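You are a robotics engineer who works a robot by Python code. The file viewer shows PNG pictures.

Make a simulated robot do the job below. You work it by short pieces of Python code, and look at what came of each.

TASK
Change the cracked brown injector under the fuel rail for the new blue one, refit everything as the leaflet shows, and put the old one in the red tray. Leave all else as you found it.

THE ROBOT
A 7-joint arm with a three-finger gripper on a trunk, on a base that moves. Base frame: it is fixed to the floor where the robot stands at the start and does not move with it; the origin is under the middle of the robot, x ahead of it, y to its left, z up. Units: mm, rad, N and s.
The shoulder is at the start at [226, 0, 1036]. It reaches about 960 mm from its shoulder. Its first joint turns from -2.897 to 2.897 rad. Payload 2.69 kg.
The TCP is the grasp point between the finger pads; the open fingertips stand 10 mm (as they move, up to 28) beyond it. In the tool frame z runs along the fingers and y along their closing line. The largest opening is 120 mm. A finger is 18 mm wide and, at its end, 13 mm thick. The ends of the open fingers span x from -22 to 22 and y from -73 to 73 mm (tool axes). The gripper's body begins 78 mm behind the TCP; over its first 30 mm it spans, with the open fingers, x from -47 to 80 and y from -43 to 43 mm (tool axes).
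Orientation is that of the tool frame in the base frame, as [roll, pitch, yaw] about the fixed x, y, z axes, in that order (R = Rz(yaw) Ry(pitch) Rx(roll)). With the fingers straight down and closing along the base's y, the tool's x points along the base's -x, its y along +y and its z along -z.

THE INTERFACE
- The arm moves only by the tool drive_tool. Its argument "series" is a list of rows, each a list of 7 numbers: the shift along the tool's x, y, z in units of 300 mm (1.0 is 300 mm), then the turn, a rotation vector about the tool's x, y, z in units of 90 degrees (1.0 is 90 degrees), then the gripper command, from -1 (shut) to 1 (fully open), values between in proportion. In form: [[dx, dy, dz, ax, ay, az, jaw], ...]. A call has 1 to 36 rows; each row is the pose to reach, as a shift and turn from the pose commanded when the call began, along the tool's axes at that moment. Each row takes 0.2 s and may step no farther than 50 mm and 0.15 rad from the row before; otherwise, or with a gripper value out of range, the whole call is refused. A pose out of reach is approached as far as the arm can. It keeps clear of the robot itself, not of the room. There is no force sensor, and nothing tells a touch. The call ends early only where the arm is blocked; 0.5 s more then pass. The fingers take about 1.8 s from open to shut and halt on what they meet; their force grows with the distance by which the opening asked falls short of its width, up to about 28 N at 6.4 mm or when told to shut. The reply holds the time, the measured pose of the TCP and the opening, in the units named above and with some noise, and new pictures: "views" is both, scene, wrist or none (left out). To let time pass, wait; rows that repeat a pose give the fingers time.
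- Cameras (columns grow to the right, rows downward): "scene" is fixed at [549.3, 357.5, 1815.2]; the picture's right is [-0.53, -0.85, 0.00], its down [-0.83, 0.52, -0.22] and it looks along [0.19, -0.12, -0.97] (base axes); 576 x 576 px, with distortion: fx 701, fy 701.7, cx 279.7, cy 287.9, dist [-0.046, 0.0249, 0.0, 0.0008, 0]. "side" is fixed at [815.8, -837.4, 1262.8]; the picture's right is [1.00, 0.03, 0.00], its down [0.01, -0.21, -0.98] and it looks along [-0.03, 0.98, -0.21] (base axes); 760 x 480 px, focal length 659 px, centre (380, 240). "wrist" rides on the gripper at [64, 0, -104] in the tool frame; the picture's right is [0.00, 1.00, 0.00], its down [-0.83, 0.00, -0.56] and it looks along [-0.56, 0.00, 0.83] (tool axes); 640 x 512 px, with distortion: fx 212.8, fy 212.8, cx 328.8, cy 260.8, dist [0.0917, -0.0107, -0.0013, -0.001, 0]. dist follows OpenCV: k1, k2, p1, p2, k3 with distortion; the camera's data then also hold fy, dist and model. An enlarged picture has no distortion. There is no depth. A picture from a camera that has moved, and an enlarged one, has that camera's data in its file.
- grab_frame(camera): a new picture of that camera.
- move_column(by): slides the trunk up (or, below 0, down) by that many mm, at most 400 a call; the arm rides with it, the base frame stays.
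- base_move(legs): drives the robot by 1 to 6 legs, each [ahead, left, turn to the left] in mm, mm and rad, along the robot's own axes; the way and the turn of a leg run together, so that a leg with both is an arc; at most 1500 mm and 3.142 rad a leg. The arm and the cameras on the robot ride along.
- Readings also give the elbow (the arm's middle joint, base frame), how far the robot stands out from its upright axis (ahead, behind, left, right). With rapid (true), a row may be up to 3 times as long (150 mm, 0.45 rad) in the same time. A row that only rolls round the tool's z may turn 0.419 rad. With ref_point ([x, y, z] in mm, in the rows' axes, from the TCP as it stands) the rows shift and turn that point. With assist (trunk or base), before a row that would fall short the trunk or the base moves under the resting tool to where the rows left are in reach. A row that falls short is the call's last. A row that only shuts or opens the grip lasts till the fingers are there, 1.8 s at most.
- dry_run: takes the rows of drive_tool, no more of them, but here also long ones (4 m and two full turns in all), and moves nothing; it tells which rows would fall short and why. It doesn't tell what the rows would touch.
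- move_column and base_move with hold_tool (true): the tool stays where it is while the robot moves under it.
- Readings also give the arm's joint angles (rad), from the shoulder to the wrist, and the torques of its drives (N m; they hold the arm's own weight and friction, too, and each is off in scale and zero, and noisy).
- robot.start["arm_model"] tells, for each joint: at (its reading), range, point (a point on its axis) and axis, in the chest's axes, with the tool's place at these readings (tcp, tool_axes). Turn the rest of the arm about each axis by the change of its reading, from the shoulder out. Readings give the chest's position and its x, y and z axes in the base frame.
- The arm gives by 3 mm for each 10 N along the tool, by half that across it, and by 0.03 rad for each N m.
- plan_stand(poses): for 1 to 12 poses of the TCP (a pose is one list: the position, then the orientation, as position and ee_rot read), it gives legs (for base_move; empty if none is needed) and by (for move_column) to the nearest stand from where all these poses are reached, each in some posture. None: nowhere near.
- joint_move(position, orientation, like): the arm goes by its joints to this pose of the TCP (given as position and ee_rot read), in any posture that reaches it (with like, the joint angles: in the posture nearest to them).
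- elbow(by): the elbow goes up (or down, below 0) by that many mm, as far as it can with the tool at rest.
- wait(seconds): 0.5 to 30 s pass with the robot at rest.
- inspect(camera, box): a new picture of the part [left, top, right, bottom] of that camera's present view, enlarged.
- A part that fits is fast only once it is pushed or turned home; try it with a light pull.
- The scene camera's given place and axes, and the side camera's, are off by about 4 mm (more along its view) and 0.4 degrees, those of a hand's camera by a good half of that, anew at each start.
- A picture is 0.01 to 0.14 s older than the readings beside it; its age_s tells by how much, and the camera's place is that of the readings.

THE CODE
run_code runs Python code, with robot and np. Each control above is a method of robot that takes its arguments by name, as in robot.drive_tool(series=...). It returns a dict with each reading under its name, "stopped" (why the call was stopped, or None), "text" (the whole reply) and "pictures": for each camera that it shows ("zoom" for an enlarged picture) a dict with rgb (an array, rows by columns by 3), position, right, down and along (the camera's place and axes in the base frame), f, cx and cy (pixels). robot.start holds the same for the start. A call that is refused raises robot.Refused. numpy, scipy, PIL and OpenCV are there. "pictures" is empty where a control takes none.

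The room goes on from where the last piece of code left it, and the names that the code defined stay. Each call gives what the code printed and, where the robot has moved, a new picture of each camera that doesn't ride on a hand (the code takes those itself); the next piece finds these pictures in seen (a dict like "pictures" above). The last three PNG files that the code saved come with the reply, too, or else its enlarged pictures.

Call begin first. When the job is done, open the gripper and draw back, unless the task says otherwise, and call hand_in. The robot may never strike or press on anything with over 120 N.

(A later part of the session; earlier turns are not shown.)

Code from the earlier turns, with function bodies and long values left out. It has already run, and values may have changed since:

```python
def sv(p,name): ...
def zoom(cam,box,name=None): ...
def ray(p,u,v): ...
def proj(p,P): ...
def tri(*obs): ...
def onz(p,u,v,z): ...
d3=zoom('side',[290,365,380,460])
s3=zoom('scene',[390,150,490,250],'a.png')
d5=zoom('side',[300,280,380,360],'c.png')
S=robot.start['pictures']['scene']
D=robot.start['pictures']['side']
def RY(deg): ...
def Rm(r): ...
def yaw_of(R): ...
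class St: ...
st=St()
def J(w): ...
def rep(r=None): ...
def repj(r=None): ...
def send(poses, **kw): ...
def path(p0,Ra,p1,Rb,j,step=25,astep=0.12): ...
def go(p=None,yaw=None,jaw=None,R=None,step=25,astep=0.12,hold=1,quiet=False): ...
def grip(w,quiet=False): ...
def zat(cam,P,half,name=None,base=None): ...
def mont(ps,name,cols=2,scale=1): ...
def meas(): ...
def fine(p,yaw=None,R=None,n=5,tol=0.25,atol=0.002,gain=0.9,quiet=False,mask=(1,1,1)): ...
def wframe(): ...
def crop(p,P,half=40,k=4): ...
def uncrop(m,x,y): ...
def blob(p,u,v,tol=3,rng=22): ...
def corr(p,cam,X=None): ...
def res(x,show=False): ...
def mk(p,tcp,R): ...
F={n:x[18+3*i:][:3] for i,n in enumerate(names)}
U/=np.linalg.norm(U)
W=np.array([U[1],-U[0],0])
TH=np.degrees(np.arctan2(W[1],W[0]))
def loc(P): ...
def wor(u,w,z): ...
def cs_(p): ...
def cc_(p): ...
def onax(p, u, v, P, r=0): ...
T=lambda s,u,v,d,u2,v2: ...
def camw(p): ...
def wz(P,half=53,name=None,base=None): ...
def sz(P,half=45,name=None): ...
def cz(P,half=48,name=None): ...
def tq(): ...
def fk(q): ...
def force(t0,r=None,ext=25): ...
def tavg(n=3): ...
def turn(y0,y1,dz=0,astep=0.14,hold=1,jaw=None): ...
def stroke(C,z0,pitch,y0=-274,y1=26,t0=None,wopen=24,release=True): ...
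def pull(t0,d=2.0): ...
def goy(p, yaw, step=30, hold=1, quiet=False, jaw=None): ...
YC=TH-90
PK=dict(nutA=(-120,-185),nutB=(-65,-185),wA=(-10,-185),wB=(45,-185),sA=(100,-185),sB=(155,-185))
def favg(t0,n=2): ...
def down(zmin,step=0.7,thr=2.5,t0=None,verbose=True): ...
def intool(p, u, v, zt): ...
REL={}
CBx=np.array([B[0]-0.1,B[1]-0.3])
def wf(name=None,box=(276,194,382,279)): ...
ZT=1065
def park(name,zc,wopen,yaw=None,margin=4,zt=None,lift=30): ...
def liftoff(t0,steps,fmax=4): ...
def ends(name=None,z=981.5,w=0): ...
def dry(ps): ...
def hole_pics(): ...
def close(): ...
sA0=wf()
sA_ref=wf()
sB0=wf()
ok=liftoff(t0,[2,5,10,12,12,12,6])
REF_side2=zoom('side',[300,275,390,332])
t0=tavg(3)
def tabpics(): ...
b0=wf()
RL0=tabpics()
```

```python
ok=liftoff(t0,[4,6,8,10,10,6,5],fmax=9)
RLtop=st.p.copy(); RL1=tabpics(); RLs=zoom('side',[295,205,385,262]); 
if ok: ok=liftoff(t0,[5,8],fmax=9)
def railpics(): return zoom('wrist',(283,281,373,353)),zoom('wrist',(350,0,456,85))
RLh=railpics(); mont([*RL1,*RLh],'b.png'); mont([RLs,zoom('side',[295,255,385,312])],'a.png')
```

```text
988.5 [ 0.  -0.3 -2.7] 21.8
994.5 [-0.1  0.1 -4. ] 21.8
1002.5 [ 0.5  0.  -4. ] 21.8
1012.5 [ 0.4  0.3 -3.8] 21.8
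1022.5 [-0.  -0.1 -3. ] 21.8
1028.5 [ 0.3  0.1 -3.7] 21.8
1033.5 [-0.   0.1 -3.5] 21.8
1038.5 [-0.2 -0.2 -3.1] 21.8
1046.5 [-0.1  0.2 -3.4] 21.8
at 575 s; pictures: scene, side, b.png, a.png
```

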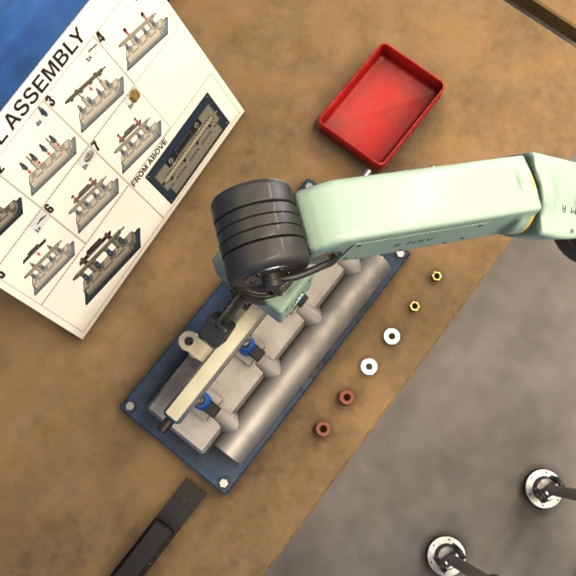

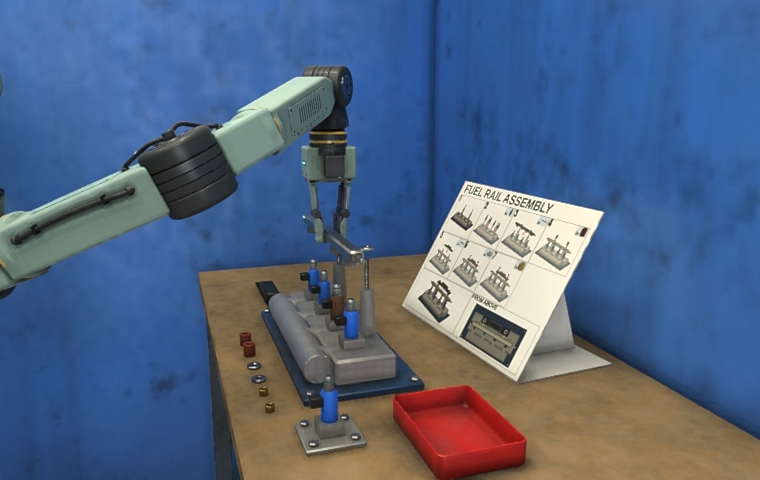

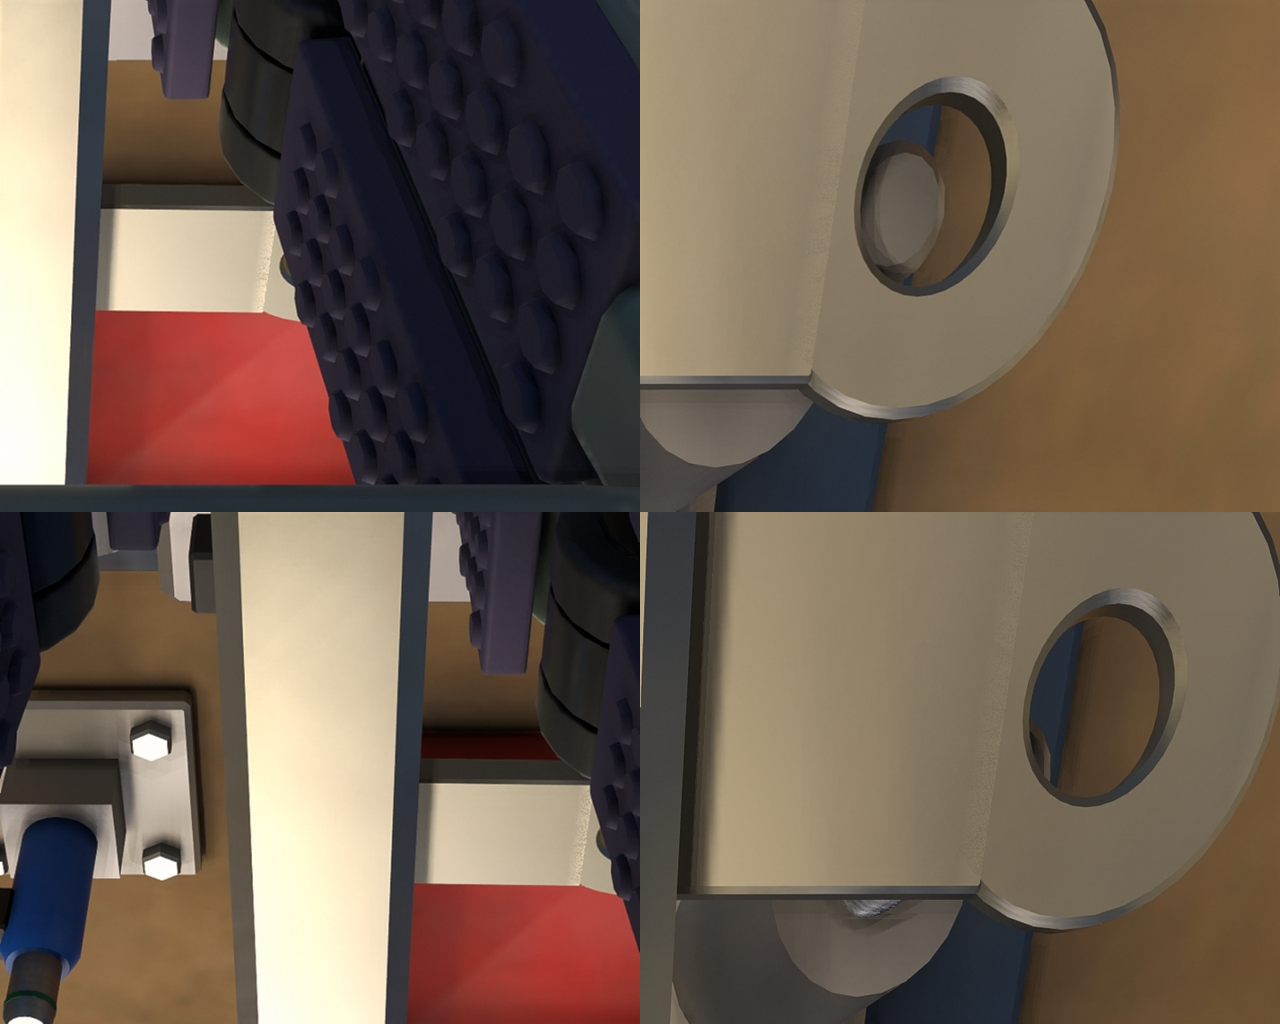

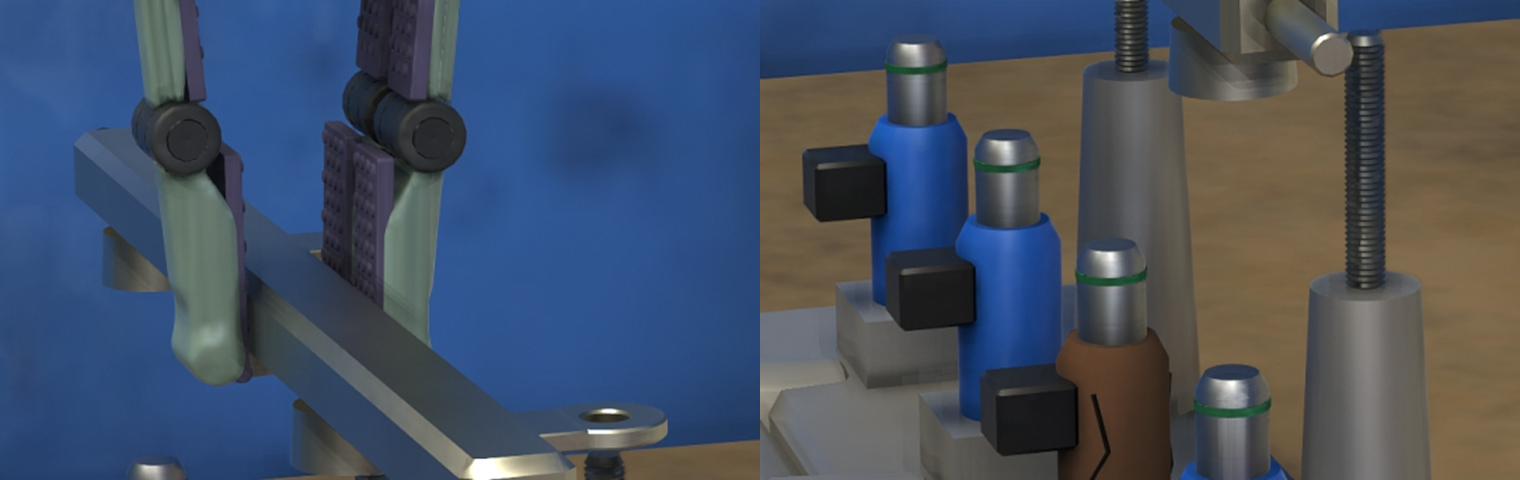

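```python
zc=onax(cs_(d5),447,172,wor(-45,-40,940),12)[1]; print('cup bottom',zc)
zcon=849.8+(947-zc)
goy([st.p[0],st.p[1],1060],YC,quiet=True); goy(wor(90,-190,1060),YC,step=20,quiet=True); goy(wor(*PK['rail'],1060),YC,step=20); 
goy(wor(*PK['rail'],zcon+35),YC,step=20); repj(); sv(wframe(),'b.png')
```

```text
cup bottom 938.86
t582 pos [ 442.4  540.8 1057.7] err [ 0.83  0.58 -2.3 ] rerr(mrad) [ 2.  1. -0.] yaw -70.0 grip 21.8 stop None
t584 pos [441.6 539.7 891.1] err [ 0.03 -0.52 -1.84] rerr(mrad) [-0.  1. -0.] yaw -70.0 grip 21.8 stop None
 q [-0.463, 1.82, -1.625, 1.436, -1.314, 1.552, -0.03] tq [1.0, 19.37, 10.79, -2.76, -0.02, -0.17, -0.01] elbow [522.3, 186.4, 1125.0] chest [126.1, 1.0, 1035.7]
at 584 s; pictures: scene, side, b.png
```

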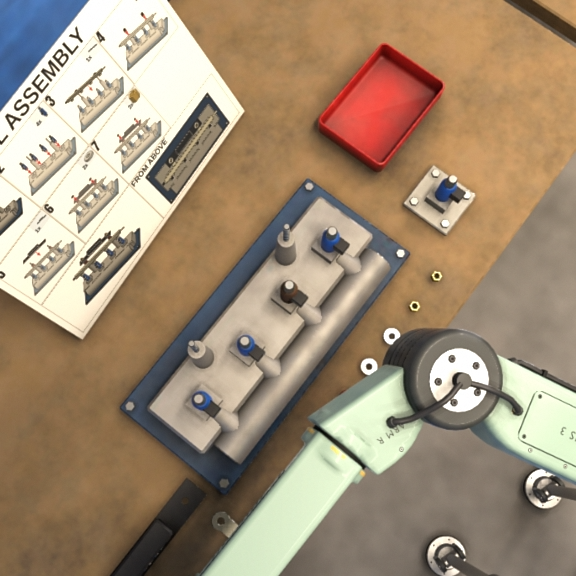

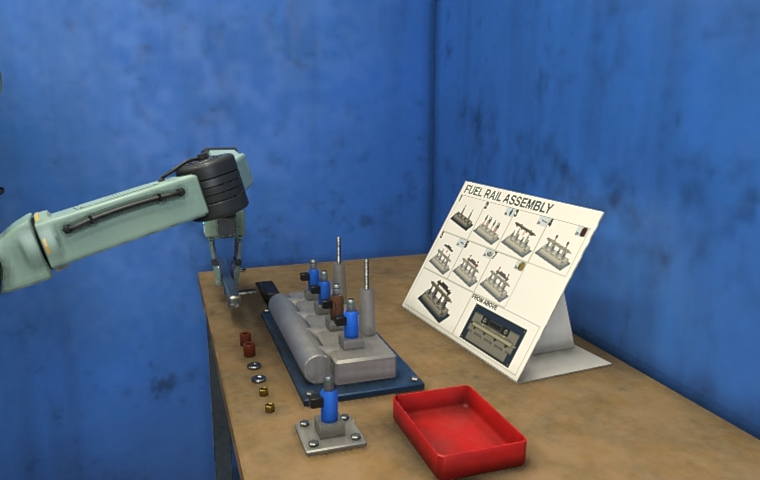

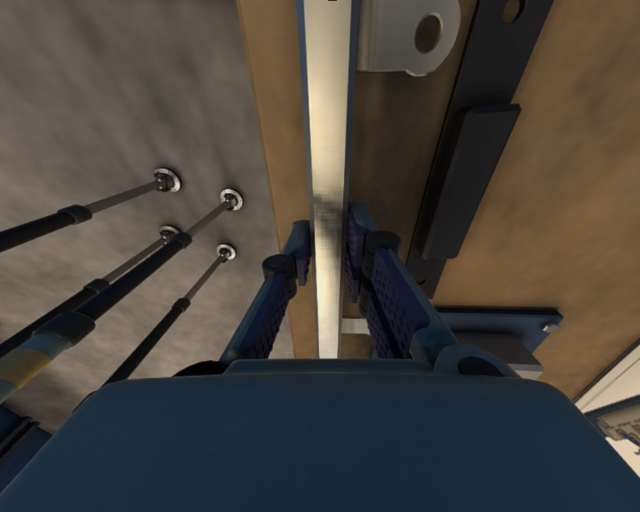

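```python
goy(wor(*PK['rail'],zcon+5),YC,step=8,quiet=True); hit,t0=down(zcon-5,thr=4.5)
if hit:
    go(st.p+[0,0,0.3],quiet=True); REL['rail']=(st.p.copy(),st.yaw); h0=railpics(); grip(28); h1=railpics()
    mont([*h0,*h1],'b.png')
I2=wor(45,-40,952)
sI=cz(I2,name='a.png'); dI=sz(I2-[0,0,30],half=60,name='c.png')
```

```text
[(862.2, -0.1, -0.1, 0.1), (861.5, -0.1, -0.1, -0.2), (860.8, 0.0, 0.1, -0.2), (860.1, -0.4, -0.3, 0.2), (859.4, -0.3, -0.4, 0.3), (858.7, 0.1, -0.2, 0.4), (858.0, -0.2, -0.5, 1.0), (857.3, -0.8, -1.0, 2.8), (856.6, -0.8, -0.9, 3.1), (855.9, -0.2, -0.3, 5.9)]
t595 pos [442.2 541.2 853.8] err [ 0.63  0.98 -2.44] rerr(mrad) [-2.  3.  1.] yaw -69.9 grip 27.7 stop None
at 595 s; pictures: scene, side, b.png, a.png, c.png
```

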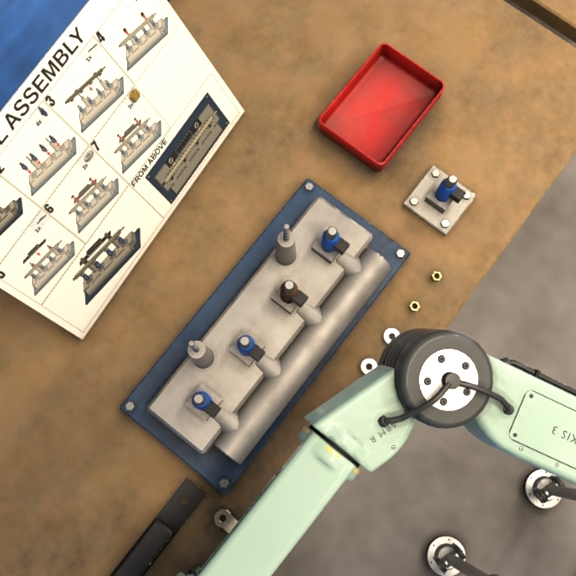

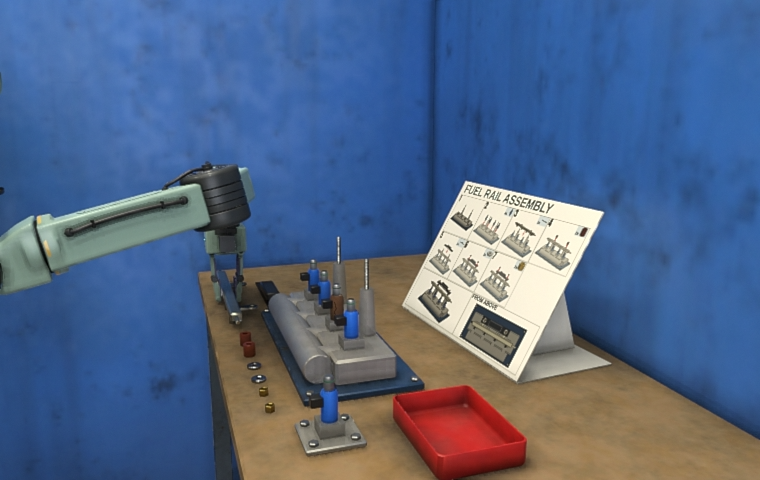

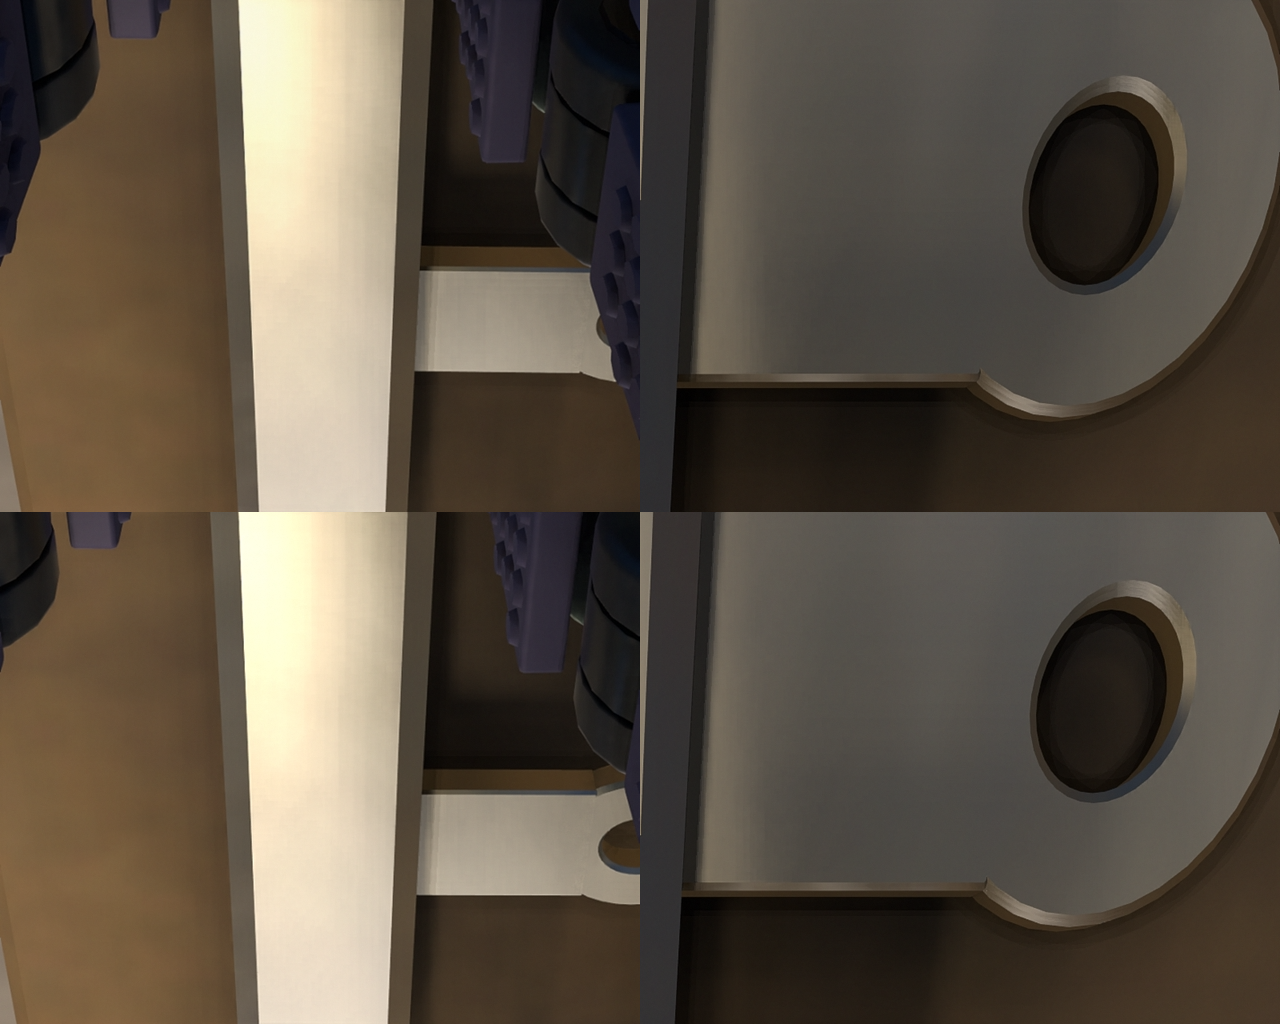

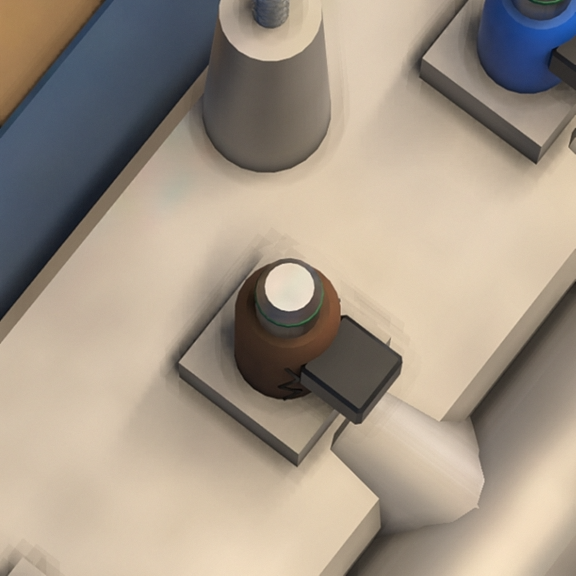

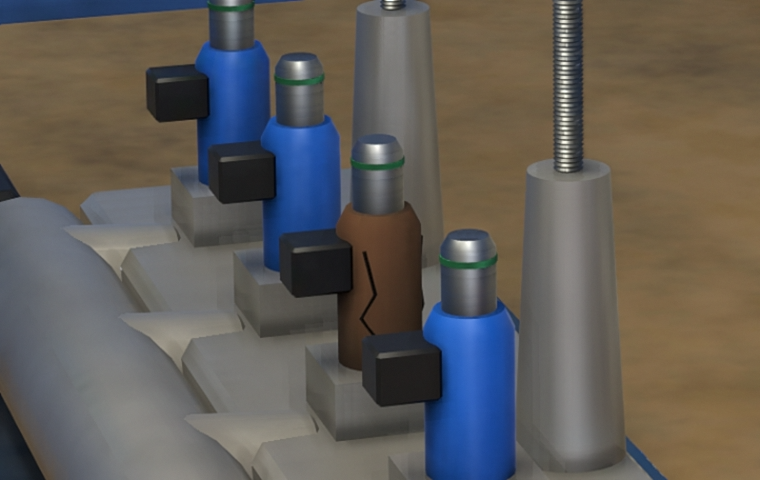

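```python
grip(42,quiet=True); go(st.p+[0,0,35],step=8,quiet=True); goy([st.p[0],st.p[1],1060],YC,quiet=True)
I2,e=tri((cc_(sI),289,287),(cs_(dI),377,139)); print('old top',loc(I2),e)
q=cs_(dI)
for n,u,v,r_ in [('body top front',377,214,7),('body bot front',379,369,12),('L',338,320,0),('R',421,320,0),('neck L',351,190,0),('neck R',403,190,0)]: print(n,onax(q,u,v,I2,r_))
q=cs_(d3);N=F['N']; print('new',loc(N))
for n,u,v,r_ in [('top',349,53,0),('body top front',350,136,7),('body bot front',352,294,12),('L',308,250,0),('R',395,250,0)]: print(n,onax(q,u,v,N,r_))
zc_=925
c=[loc(onz(cc_(sI),u,v,zc_)) for u,v in [(346,318),(400,357),(357,414),(304,374)]]; print(np.array(c))
c=[loc(onz(cc_(s3),u,v,zc_-I2[2]+N[2])) for u,v in [(386,210),(434,241),(393,291),(346,258)]]; print(np.array(c))
for n,(u,v) in dict(tray1=(384,45),tray2=(444,84),tray3=(379,168),tray4=(318,123)).items(): print(n,loc(onz(cc_(S),u,v,850)))
print(tri((cc_(S),379,168),(cs_(D),394,397)))
goy(wor(45,-40,1060),TH,quiet=True); goy(wor(45,-40,1000),TH,step=15); b=wz(I2-[0,0,20],name='b.png'); print(proj(camw(b),I2)); sz(I2,half=60,name='a.png')
```

```text
old top [ 45.02 -39.86 950.56] [0.05, 0.05]
body top front (-0.29, 931.59)
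body bot front (-0.24, 889.42)
L (-11.23, 899.49)
R (11.35, 899.04)
neck L (-7.24, 936.33)
neck R (6.81, 936.08)
new [-219.88 -120.36  906.61]
top (0.16, 906.51)
body top front (0.1, 886.62)
body bot front (0.01, 844.73)
L (-11.33, 851.44)
R (11.46, 850.55)
[[ 37.95 -50.43 925.  ]
 [ 37.62 -64.86 925.  ]
 [ 53.25 -65.17 925.  ]
 [ 53.3  -50.82 925.  ]]
[[-227.03 -130.67  881.05]
 [-227.63 -144.6   881.05]
 [-210.72 -144.03  881.05]
 [-210.67 -130.04  881.05]]
tray1 [-362.65   89.38  850.  ]
tray2 [-365.31  -20.95  850.  ]
tray3 [-194.23  -23.24  850.  ]
tray4 [-196.21   90.47  850.  ]
(array([810.22,  20.14, 849.5 ]), [1.41, 1.41])
t604 pos [711.8 239.4 999.3] err [ 0.86  0.12 -0.7 ] rerr(mrad) [ 0.  3. -2.] yaw 19.9 grip 41.8 stop None
[315.51 322.21]
at 604 s; pictures: scene, side, b.png, a.png
```

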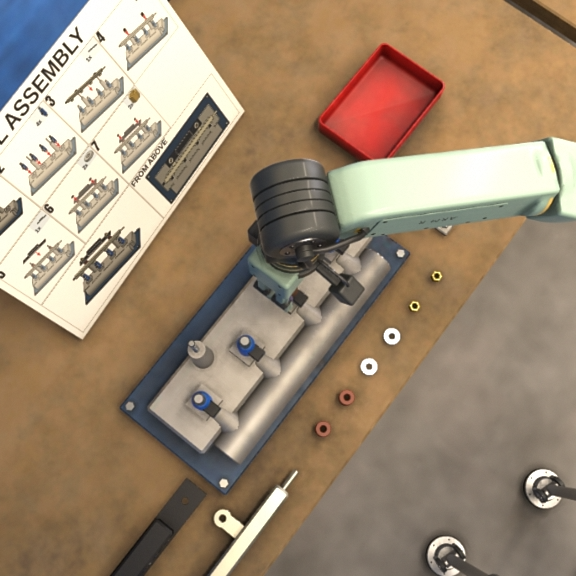

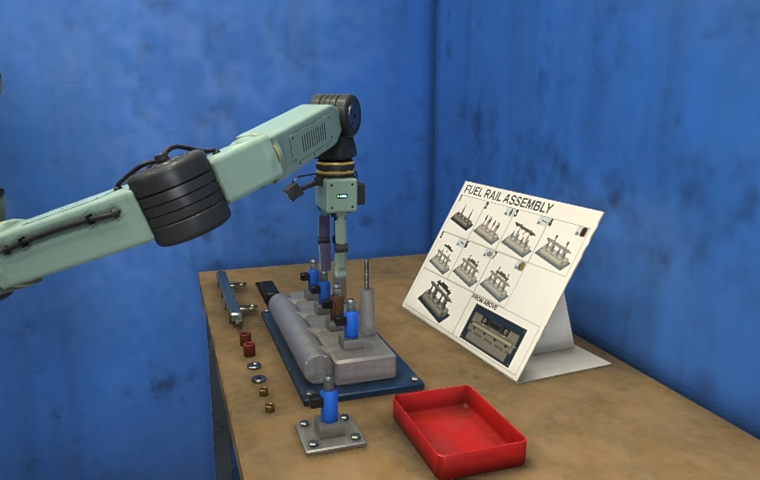

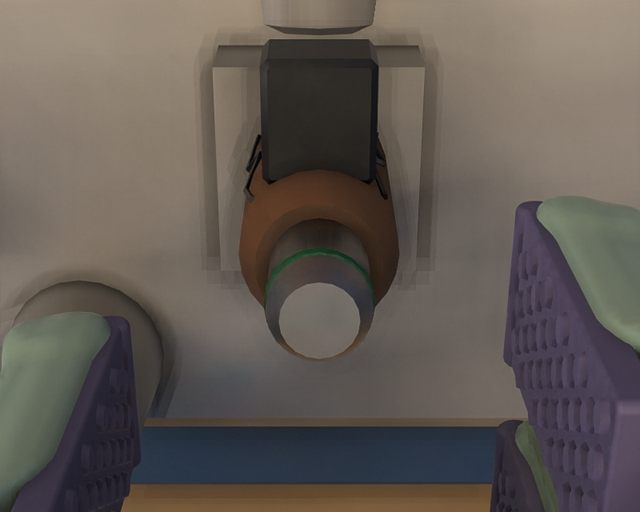

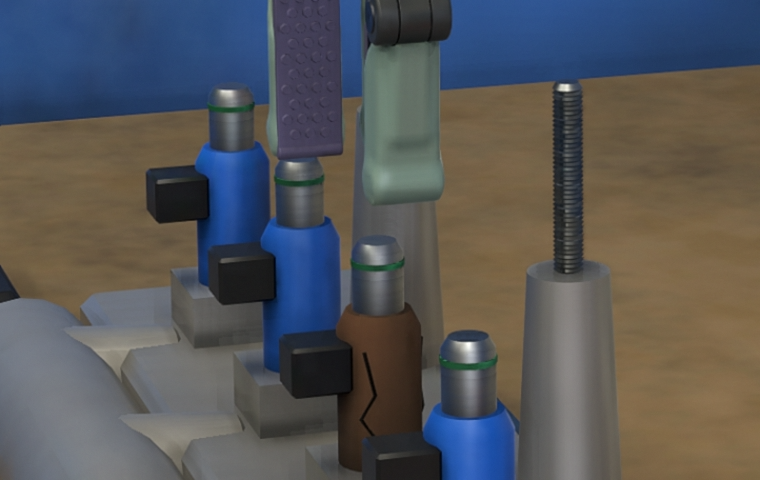

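```python
goy(wor(45,-40,938.5),TH,step=10); t0=tavg(3); I0=wf(); print(close(),force(t0)); I1=wf(); INp=st.p.copy()
for k in range(10):
    go(st.p+[0,0,1.0],quiet=True); f=favg(t0); print('%.1f'%st.p[2],f,st.r['position'],st.r['grip_width'])
    if f[2]<-22: break
mont([I0,I1,wf()],'b.png',cols=3); sz(I2-[0,0,30],half=60,name='a.png')
```

```text
t606 pos [711.8 238.6 938.3] err [ 0.86 -0.68 -0.2 ] rerr(mrad) [ 0.  3. -2.] yaw 19.9 grip 41.8 stop None
22.3 [ 0.  -0.  -0.2]
939.5 [ 0.05  0.05 -0.75] [711.9, 239.6, 937.8] 22.3
940.5 [ 0.05 -0.05 -0.35] [711.1, 239.6, 938.6] 22.3
941.5 [ 0.15  0.   -0.8 ] [710.3, 240.1, 940.0] 22.3
942.5 [ 0.15  0.   -0.9 ] [712.2, 239.1, 941.8] 22.3
943.5 [ 0.45 -0.6  -0.45] [710.5, 240.2, 942.2] 22.3
944.5 [ 0.4  -0.35 -0.6 ] [711.6, 240.1, 942.3] 22.3
945.5 [ 0.  -0.3 -0.6] [711.1, 238.7, 942.4] 22.3
946.5 [-0.1  -0.25 -0.35] [710.6, 239.4, 944.9] 22.3
947.5 [ 0.15 -0.05 -0.4 ] [711.8, 238.4, 946.9] 22.3
948.5 [ 0.05 -0.1  -0.65] [711.1, 238.3, 946.4] 22.3
at 620 s; pictures: scene, side, b.png, a.png
```

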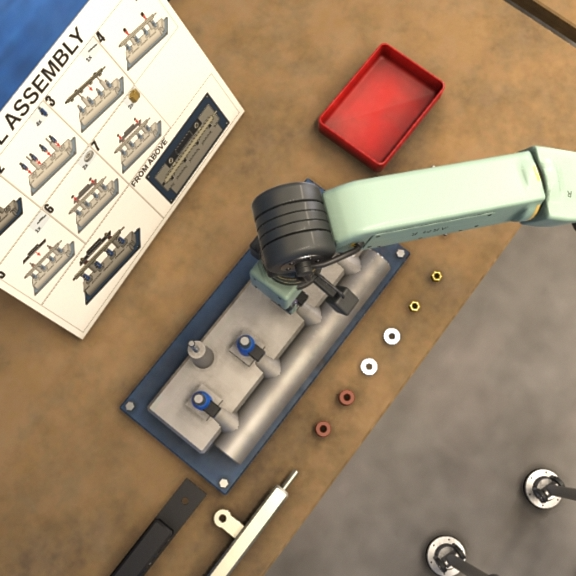

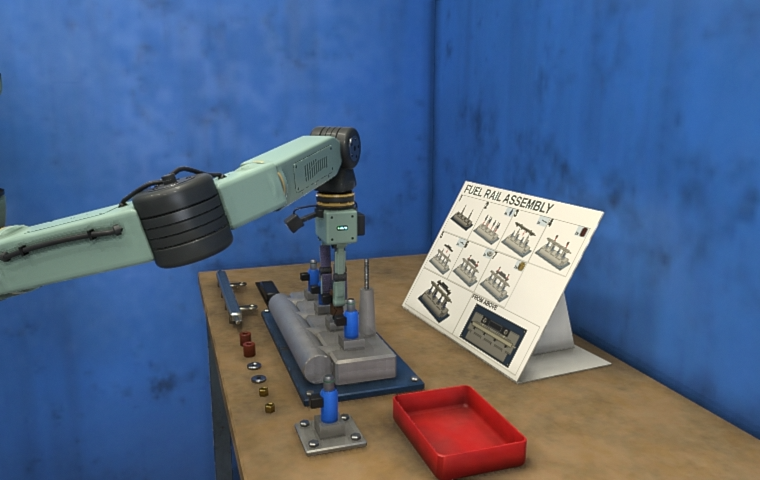

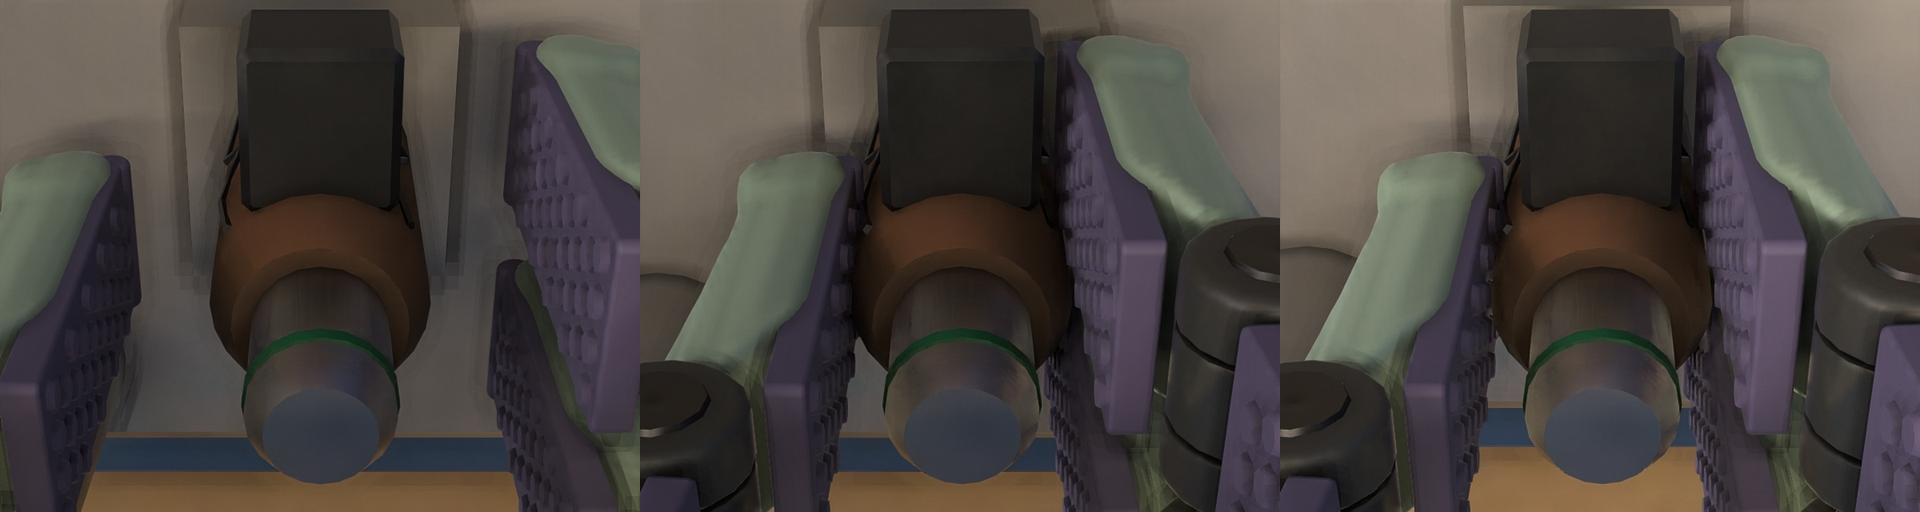

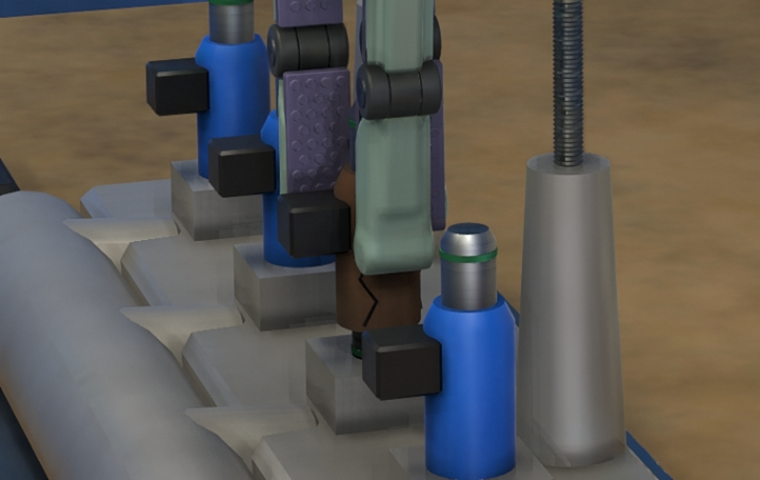

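```python
liftoff(t0,[4,6,10,15,20]); a=sz(I2-[0,0,10],half=60,name='a.png'); b=wz(wor(45,-40,889),name='b.png'); print(st.p[2]-INp[2])
```

```text
952.5 [ 0.2  0.  -1.3] 22.3
958.5 [ 0.2  0.1 -0.4] 22.3
968.5 [-0.  -0.1 -0.3] 22.3
983.5 [ 0.1  0.1 -0.6] 22.3
1003.5 [-0.1  0.   0.2] 22.3
65.0
at 625 s; pictures: scene, side, a.png, b.png
```

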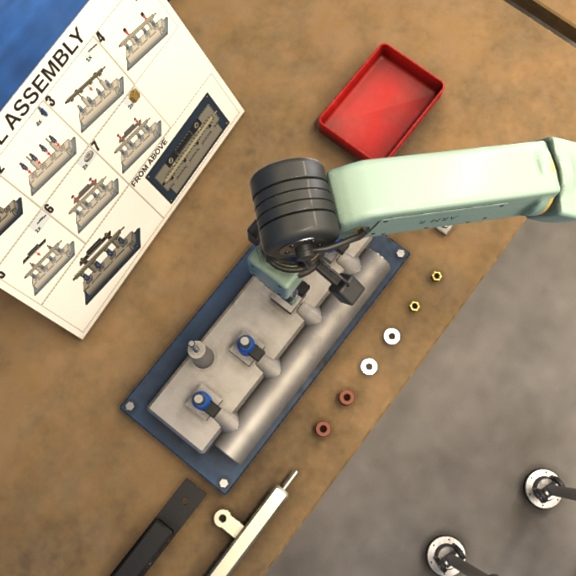

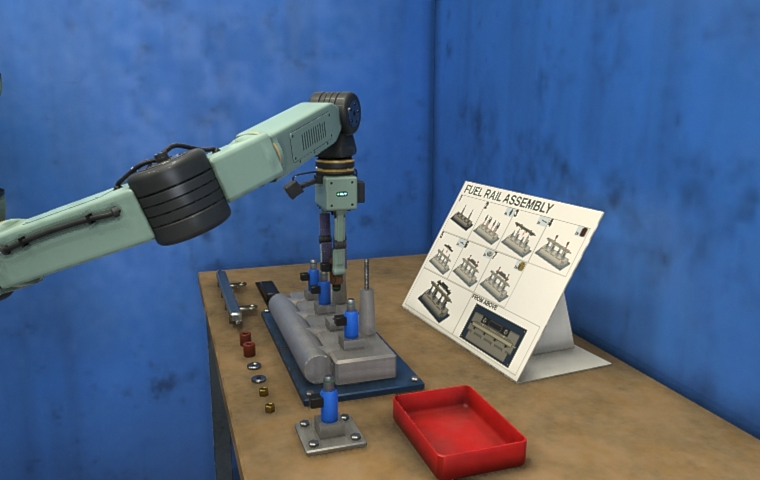

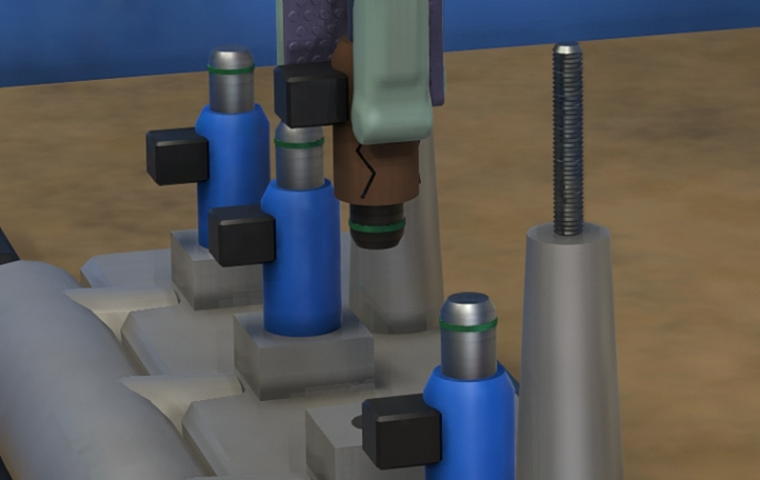

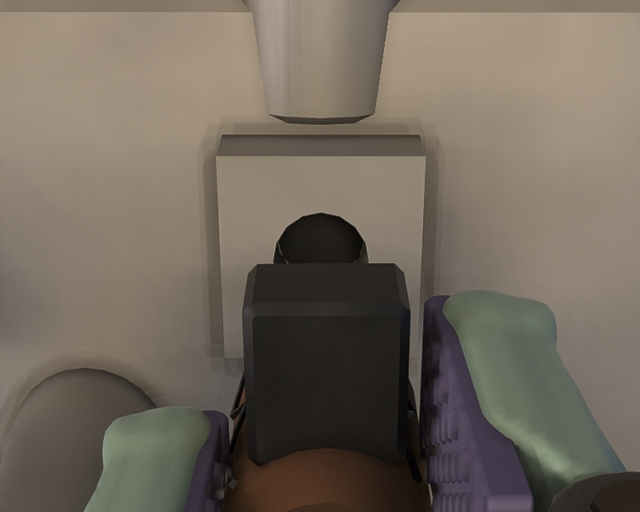

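```python
print('nozzle bottom',onax(cs_(a),377,248,I2,4.7), 'flat', onax(cs_(a),360,246,I2,0),onax(cs_(a),396,246,I2,0))
PK['old']=(-310,-95)
goy([st.p[0],st.p[1],1080],TH,quiet=True); goy(wor(*PK['old'],1060),TH,quiet=True); repj(); goy(wor(*PK['old'],905),TH,step=20); repj()
goy(wor(*PK['old'],885),TH,step=7,quiet=True); hit,t0=down(875,thr=2.0)
b0=wf(); mont([I1,b0],'b.png'); sz(st.p-[0,0,35],name='a.png')
```

```text
nozzle bottom (-0.2, 939.06) flat (-4.78, 938.28) (4.94, 938.11)
 q [0.864, 1.868, -1.248, 1.262, -1.367, 1.96, -3.004] tq [0.68, 17.91, 8.27, -0.77, -0.17, -0.23, 0.05] elbow [473.8, -236.7, 1151.7] chest [125.5, 0.6, 1036.3]
t631 pos [ 781.6 -113.   903.2] err [ 0.73  0.08 -1.8 ] rerr(mrad) [-0.  5. -2.] yaw 19.9 grip 22.3 stop None
 q [0.955, 1.691, -1.438, 1.494, -1.459, 1.714, -2.936] tq [0.56, 16.78, 9.61, -0.64, -0.14, -0.3, 0.05] elbow [459.3, -271.7, 1085.9] chest [126.5, 0.3, 1036.5]
[(884.3, 0.0, 0.0, 0.1), (883.6, -0.1, 0.0, 0.3), (882.9, -0.1, 0.0, 0.2), (882.2, 0.1, -0.1, 1.8), (881.5, -0.4, -0.8, 3.0)]
at 638 s; pictures: scene, side, b.png, a.png
```

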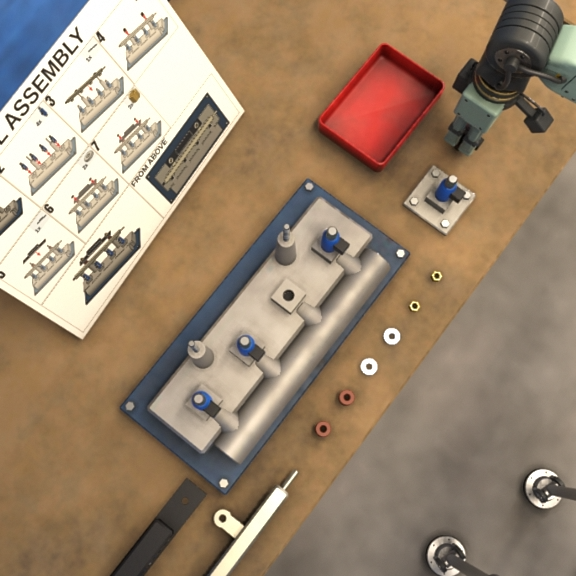

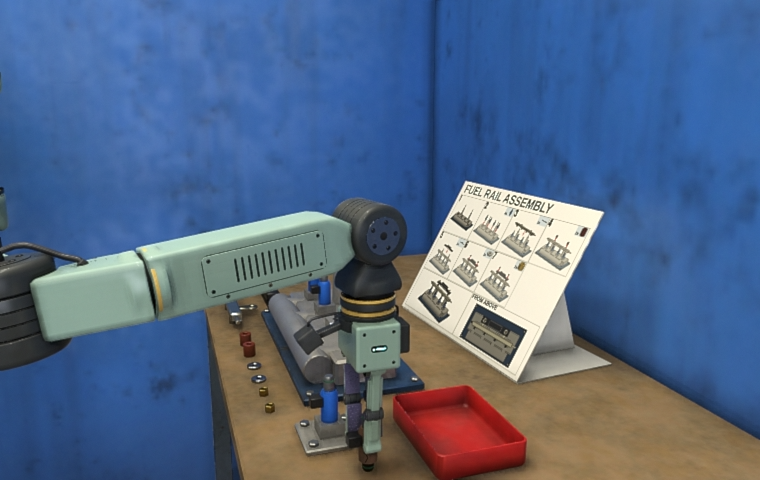

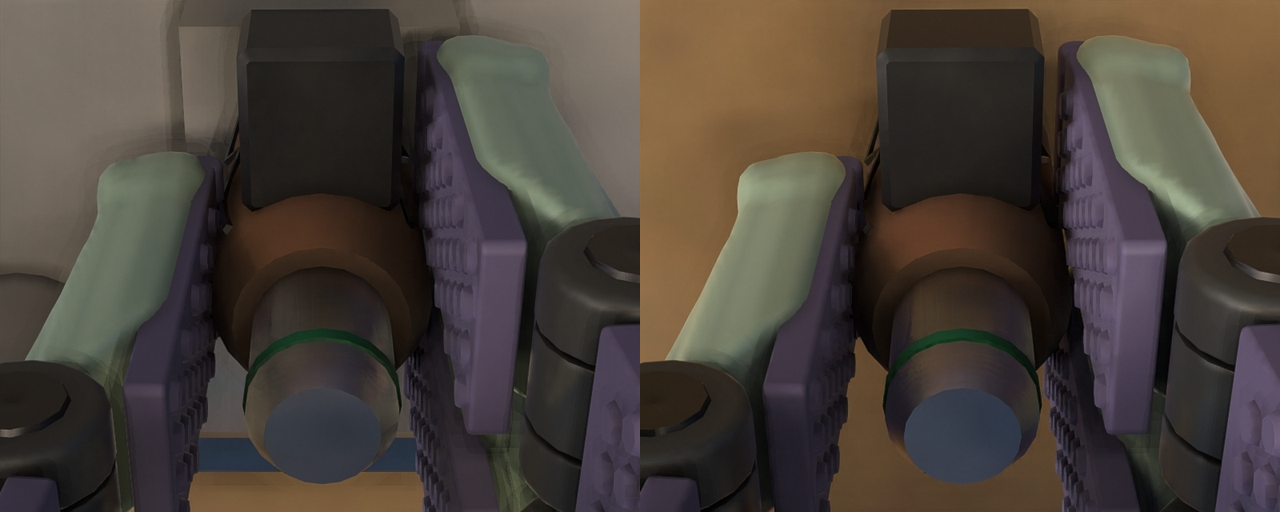

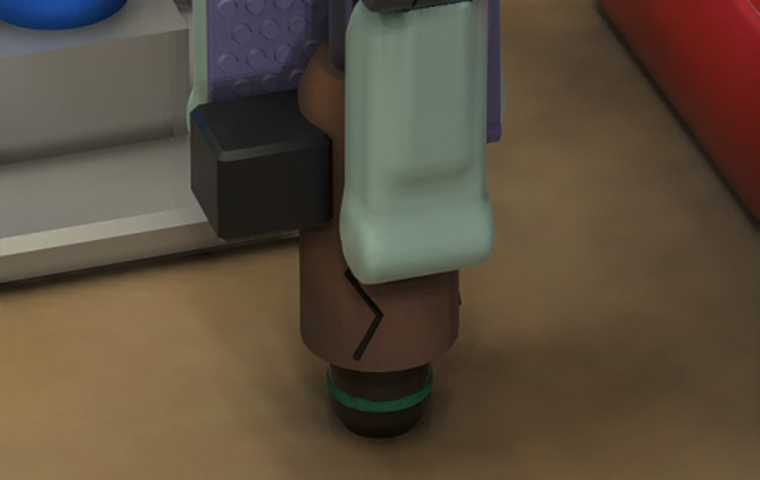

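```python
go(st.p+[0,0,0.9],quiet=True); REL['old']=(st.p.copy(),st.yaw)
send([(st.p,st.R,J(19))]*3); send([(st.p,st.R,J(26))]*3); robot.wait(seconds=1); b0=wf(); rep()
sz(st.p-[0,0,35],name='a.png'); sv(b0,'b.png')
```

```text
t640 pos [ 781.4 -112.8  880.6] err [ 0.53  0.28 -1.8 ] rerr(mrad) [-2.  4. -2.] yaw 19.9 grip 25.6 stop None
at 642 s; pictures: scene, side, a.png, b.png
```

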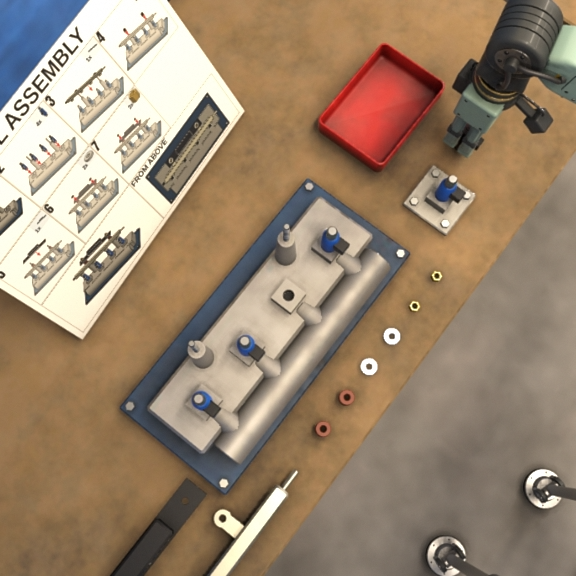

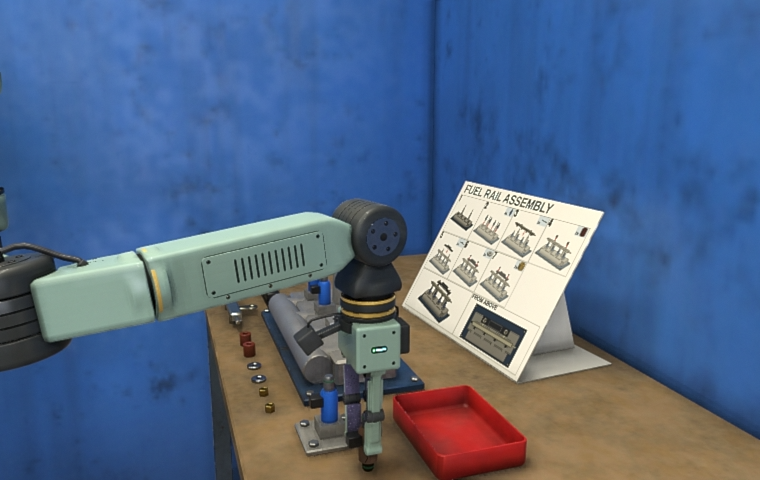

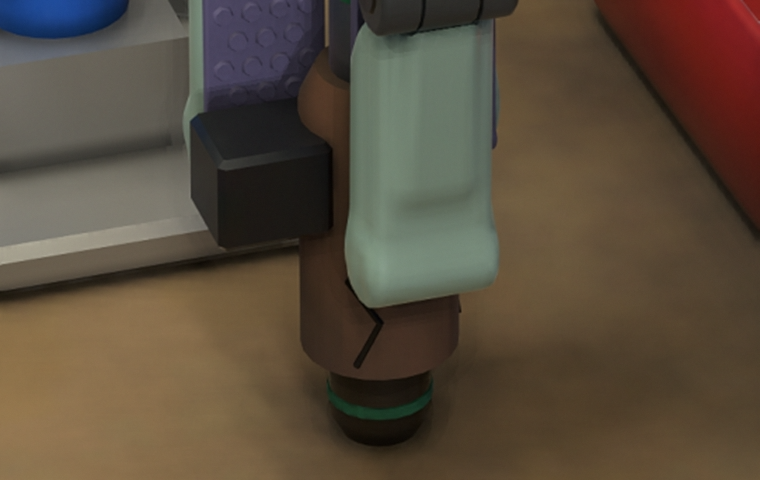

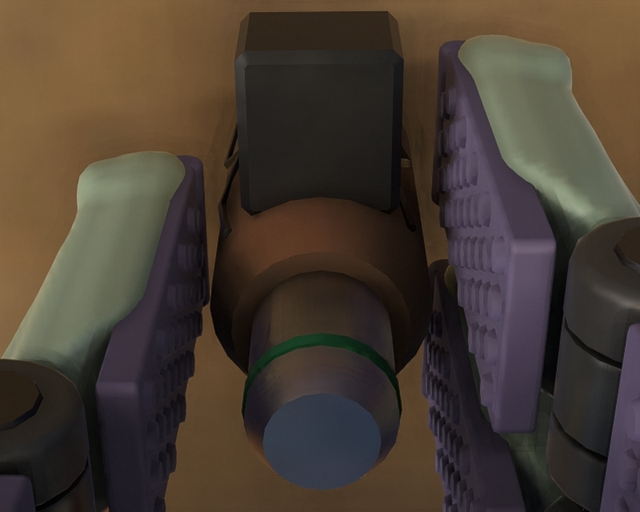

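```python
grip(42,quiet=True); goy(st.p+[0,0,85],TH,step=12,quiet=True)
goy([N[0],N[1],st.p[2]],TH); goy([N[0],N[1],894],TH,step=10); repj(); b0=wf(); mont([I0,b0],'b.png'); sz(st.p-[0,0,35],half=60,name='a.png')
```

```text
t646 pos [725.5 -37.6 966.5] err [-0.67 -0.5  -0.9 ] rerr(mrad) [-3.  3. -2.] yaw 19.9 grip 41.5 stop None
t648 pos [726.8 -36.1 892.5] err [ 0.63  1.   -1.5 ] rerr(mrad) [-1.  6. -2.] yaw 19.9 grip 41.5 stop None
 q [0.967, 1.691, -1.435, 1.772, -1.424, 1.681, -2.67] tq [0.82, 14.14, 9.56, -0.94, -0.15, -0.3, -0.06] elbow [455.8, -275.8, 1083.0] chest [126.4, 0.3, 1036.5]
at 648 s; pictures: scene, side, b.png, a.png
```

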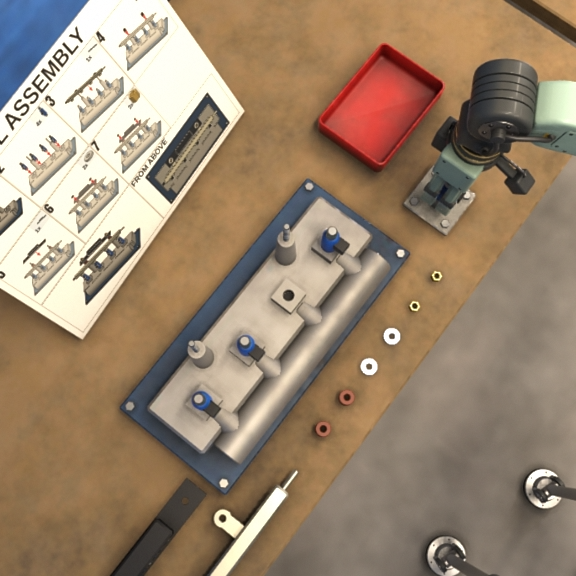

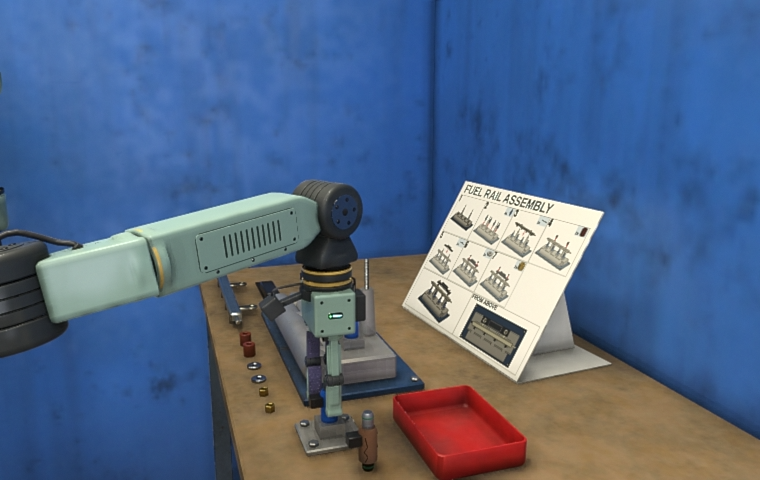

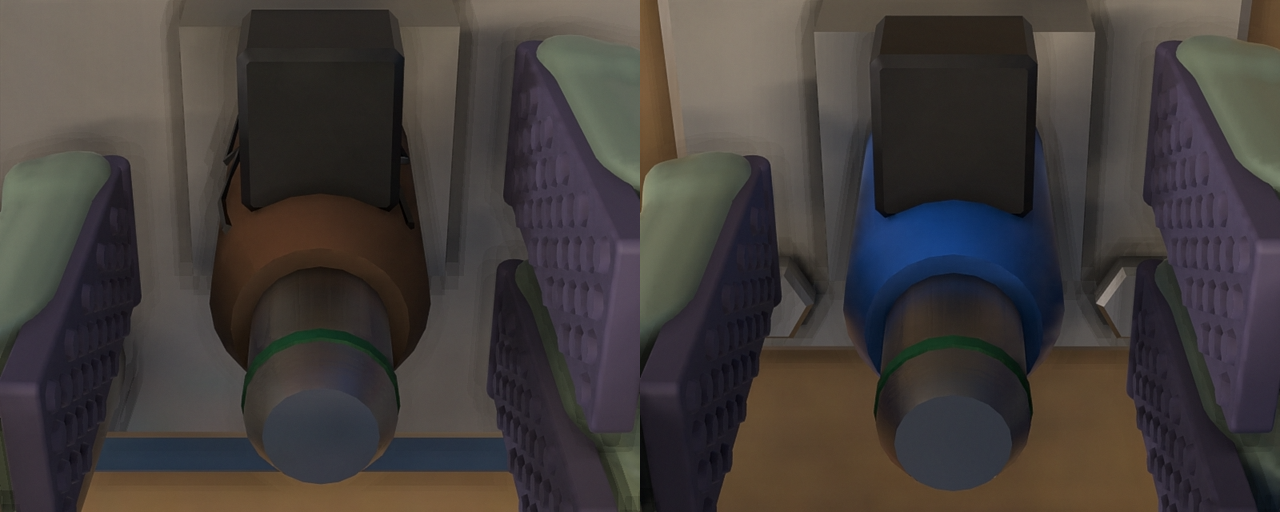

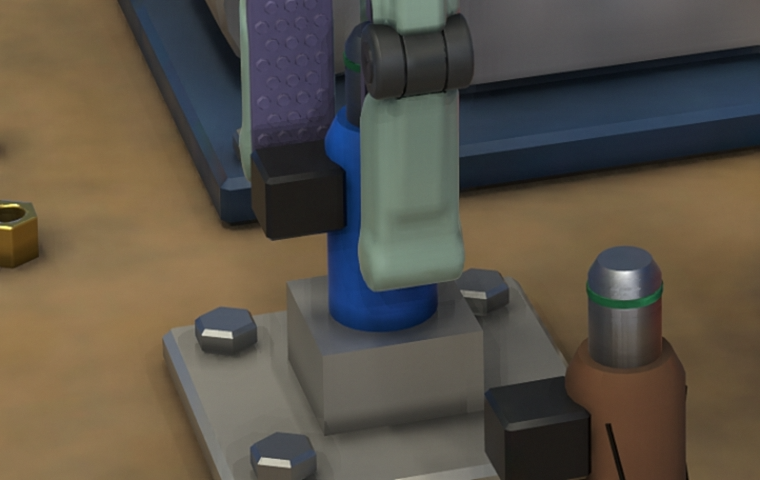

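```python
go(st.p-0.7*U+0.6*W,quiet=True); t0=tavg(3); b0=wf(); print(close(),force(t0)); b1=wf()
ok=liftoff(t0,[1,2,4,8,12],fmax=12)
if ok:
    goy([st.p[0],st.p[1],1060],TH,quiet=True); goy([INp[0],INp[1],1060],TH,quiet=True); goy([INp[0],INp[1],975],TH,step=15,quiet=True); goy([INp[0],INp[1],957],TH,step=6)
    b2=wf(); mont([I1,b1,b2],'b.png',cols=3); a=sz(wor(45,-40,900),half=45,name='a.png')
```

```text
22.4 [ 0.1 -0.  -0.4]
895.0 [ 0.4 -0.1 -1.5] 22.4
897.0 [ 0.4  0.1 -1.6] 22.4
901.0 [ 0.5 -0.3 -1.5] 22.4
909.0 [ 0.3  0.1 -1.6] 22.4
921.0 [ 0.1  0.  -0.3] 22.4
t663 pos [711.6 239.4 956. ] err [ 0.66  0.12 -1.  ] rerr(mrad) [-0.  2.  1.] yaw 20.1 grip 22.4 stop None
at 663 s; pictures: scene, side, b.png, a.png
```

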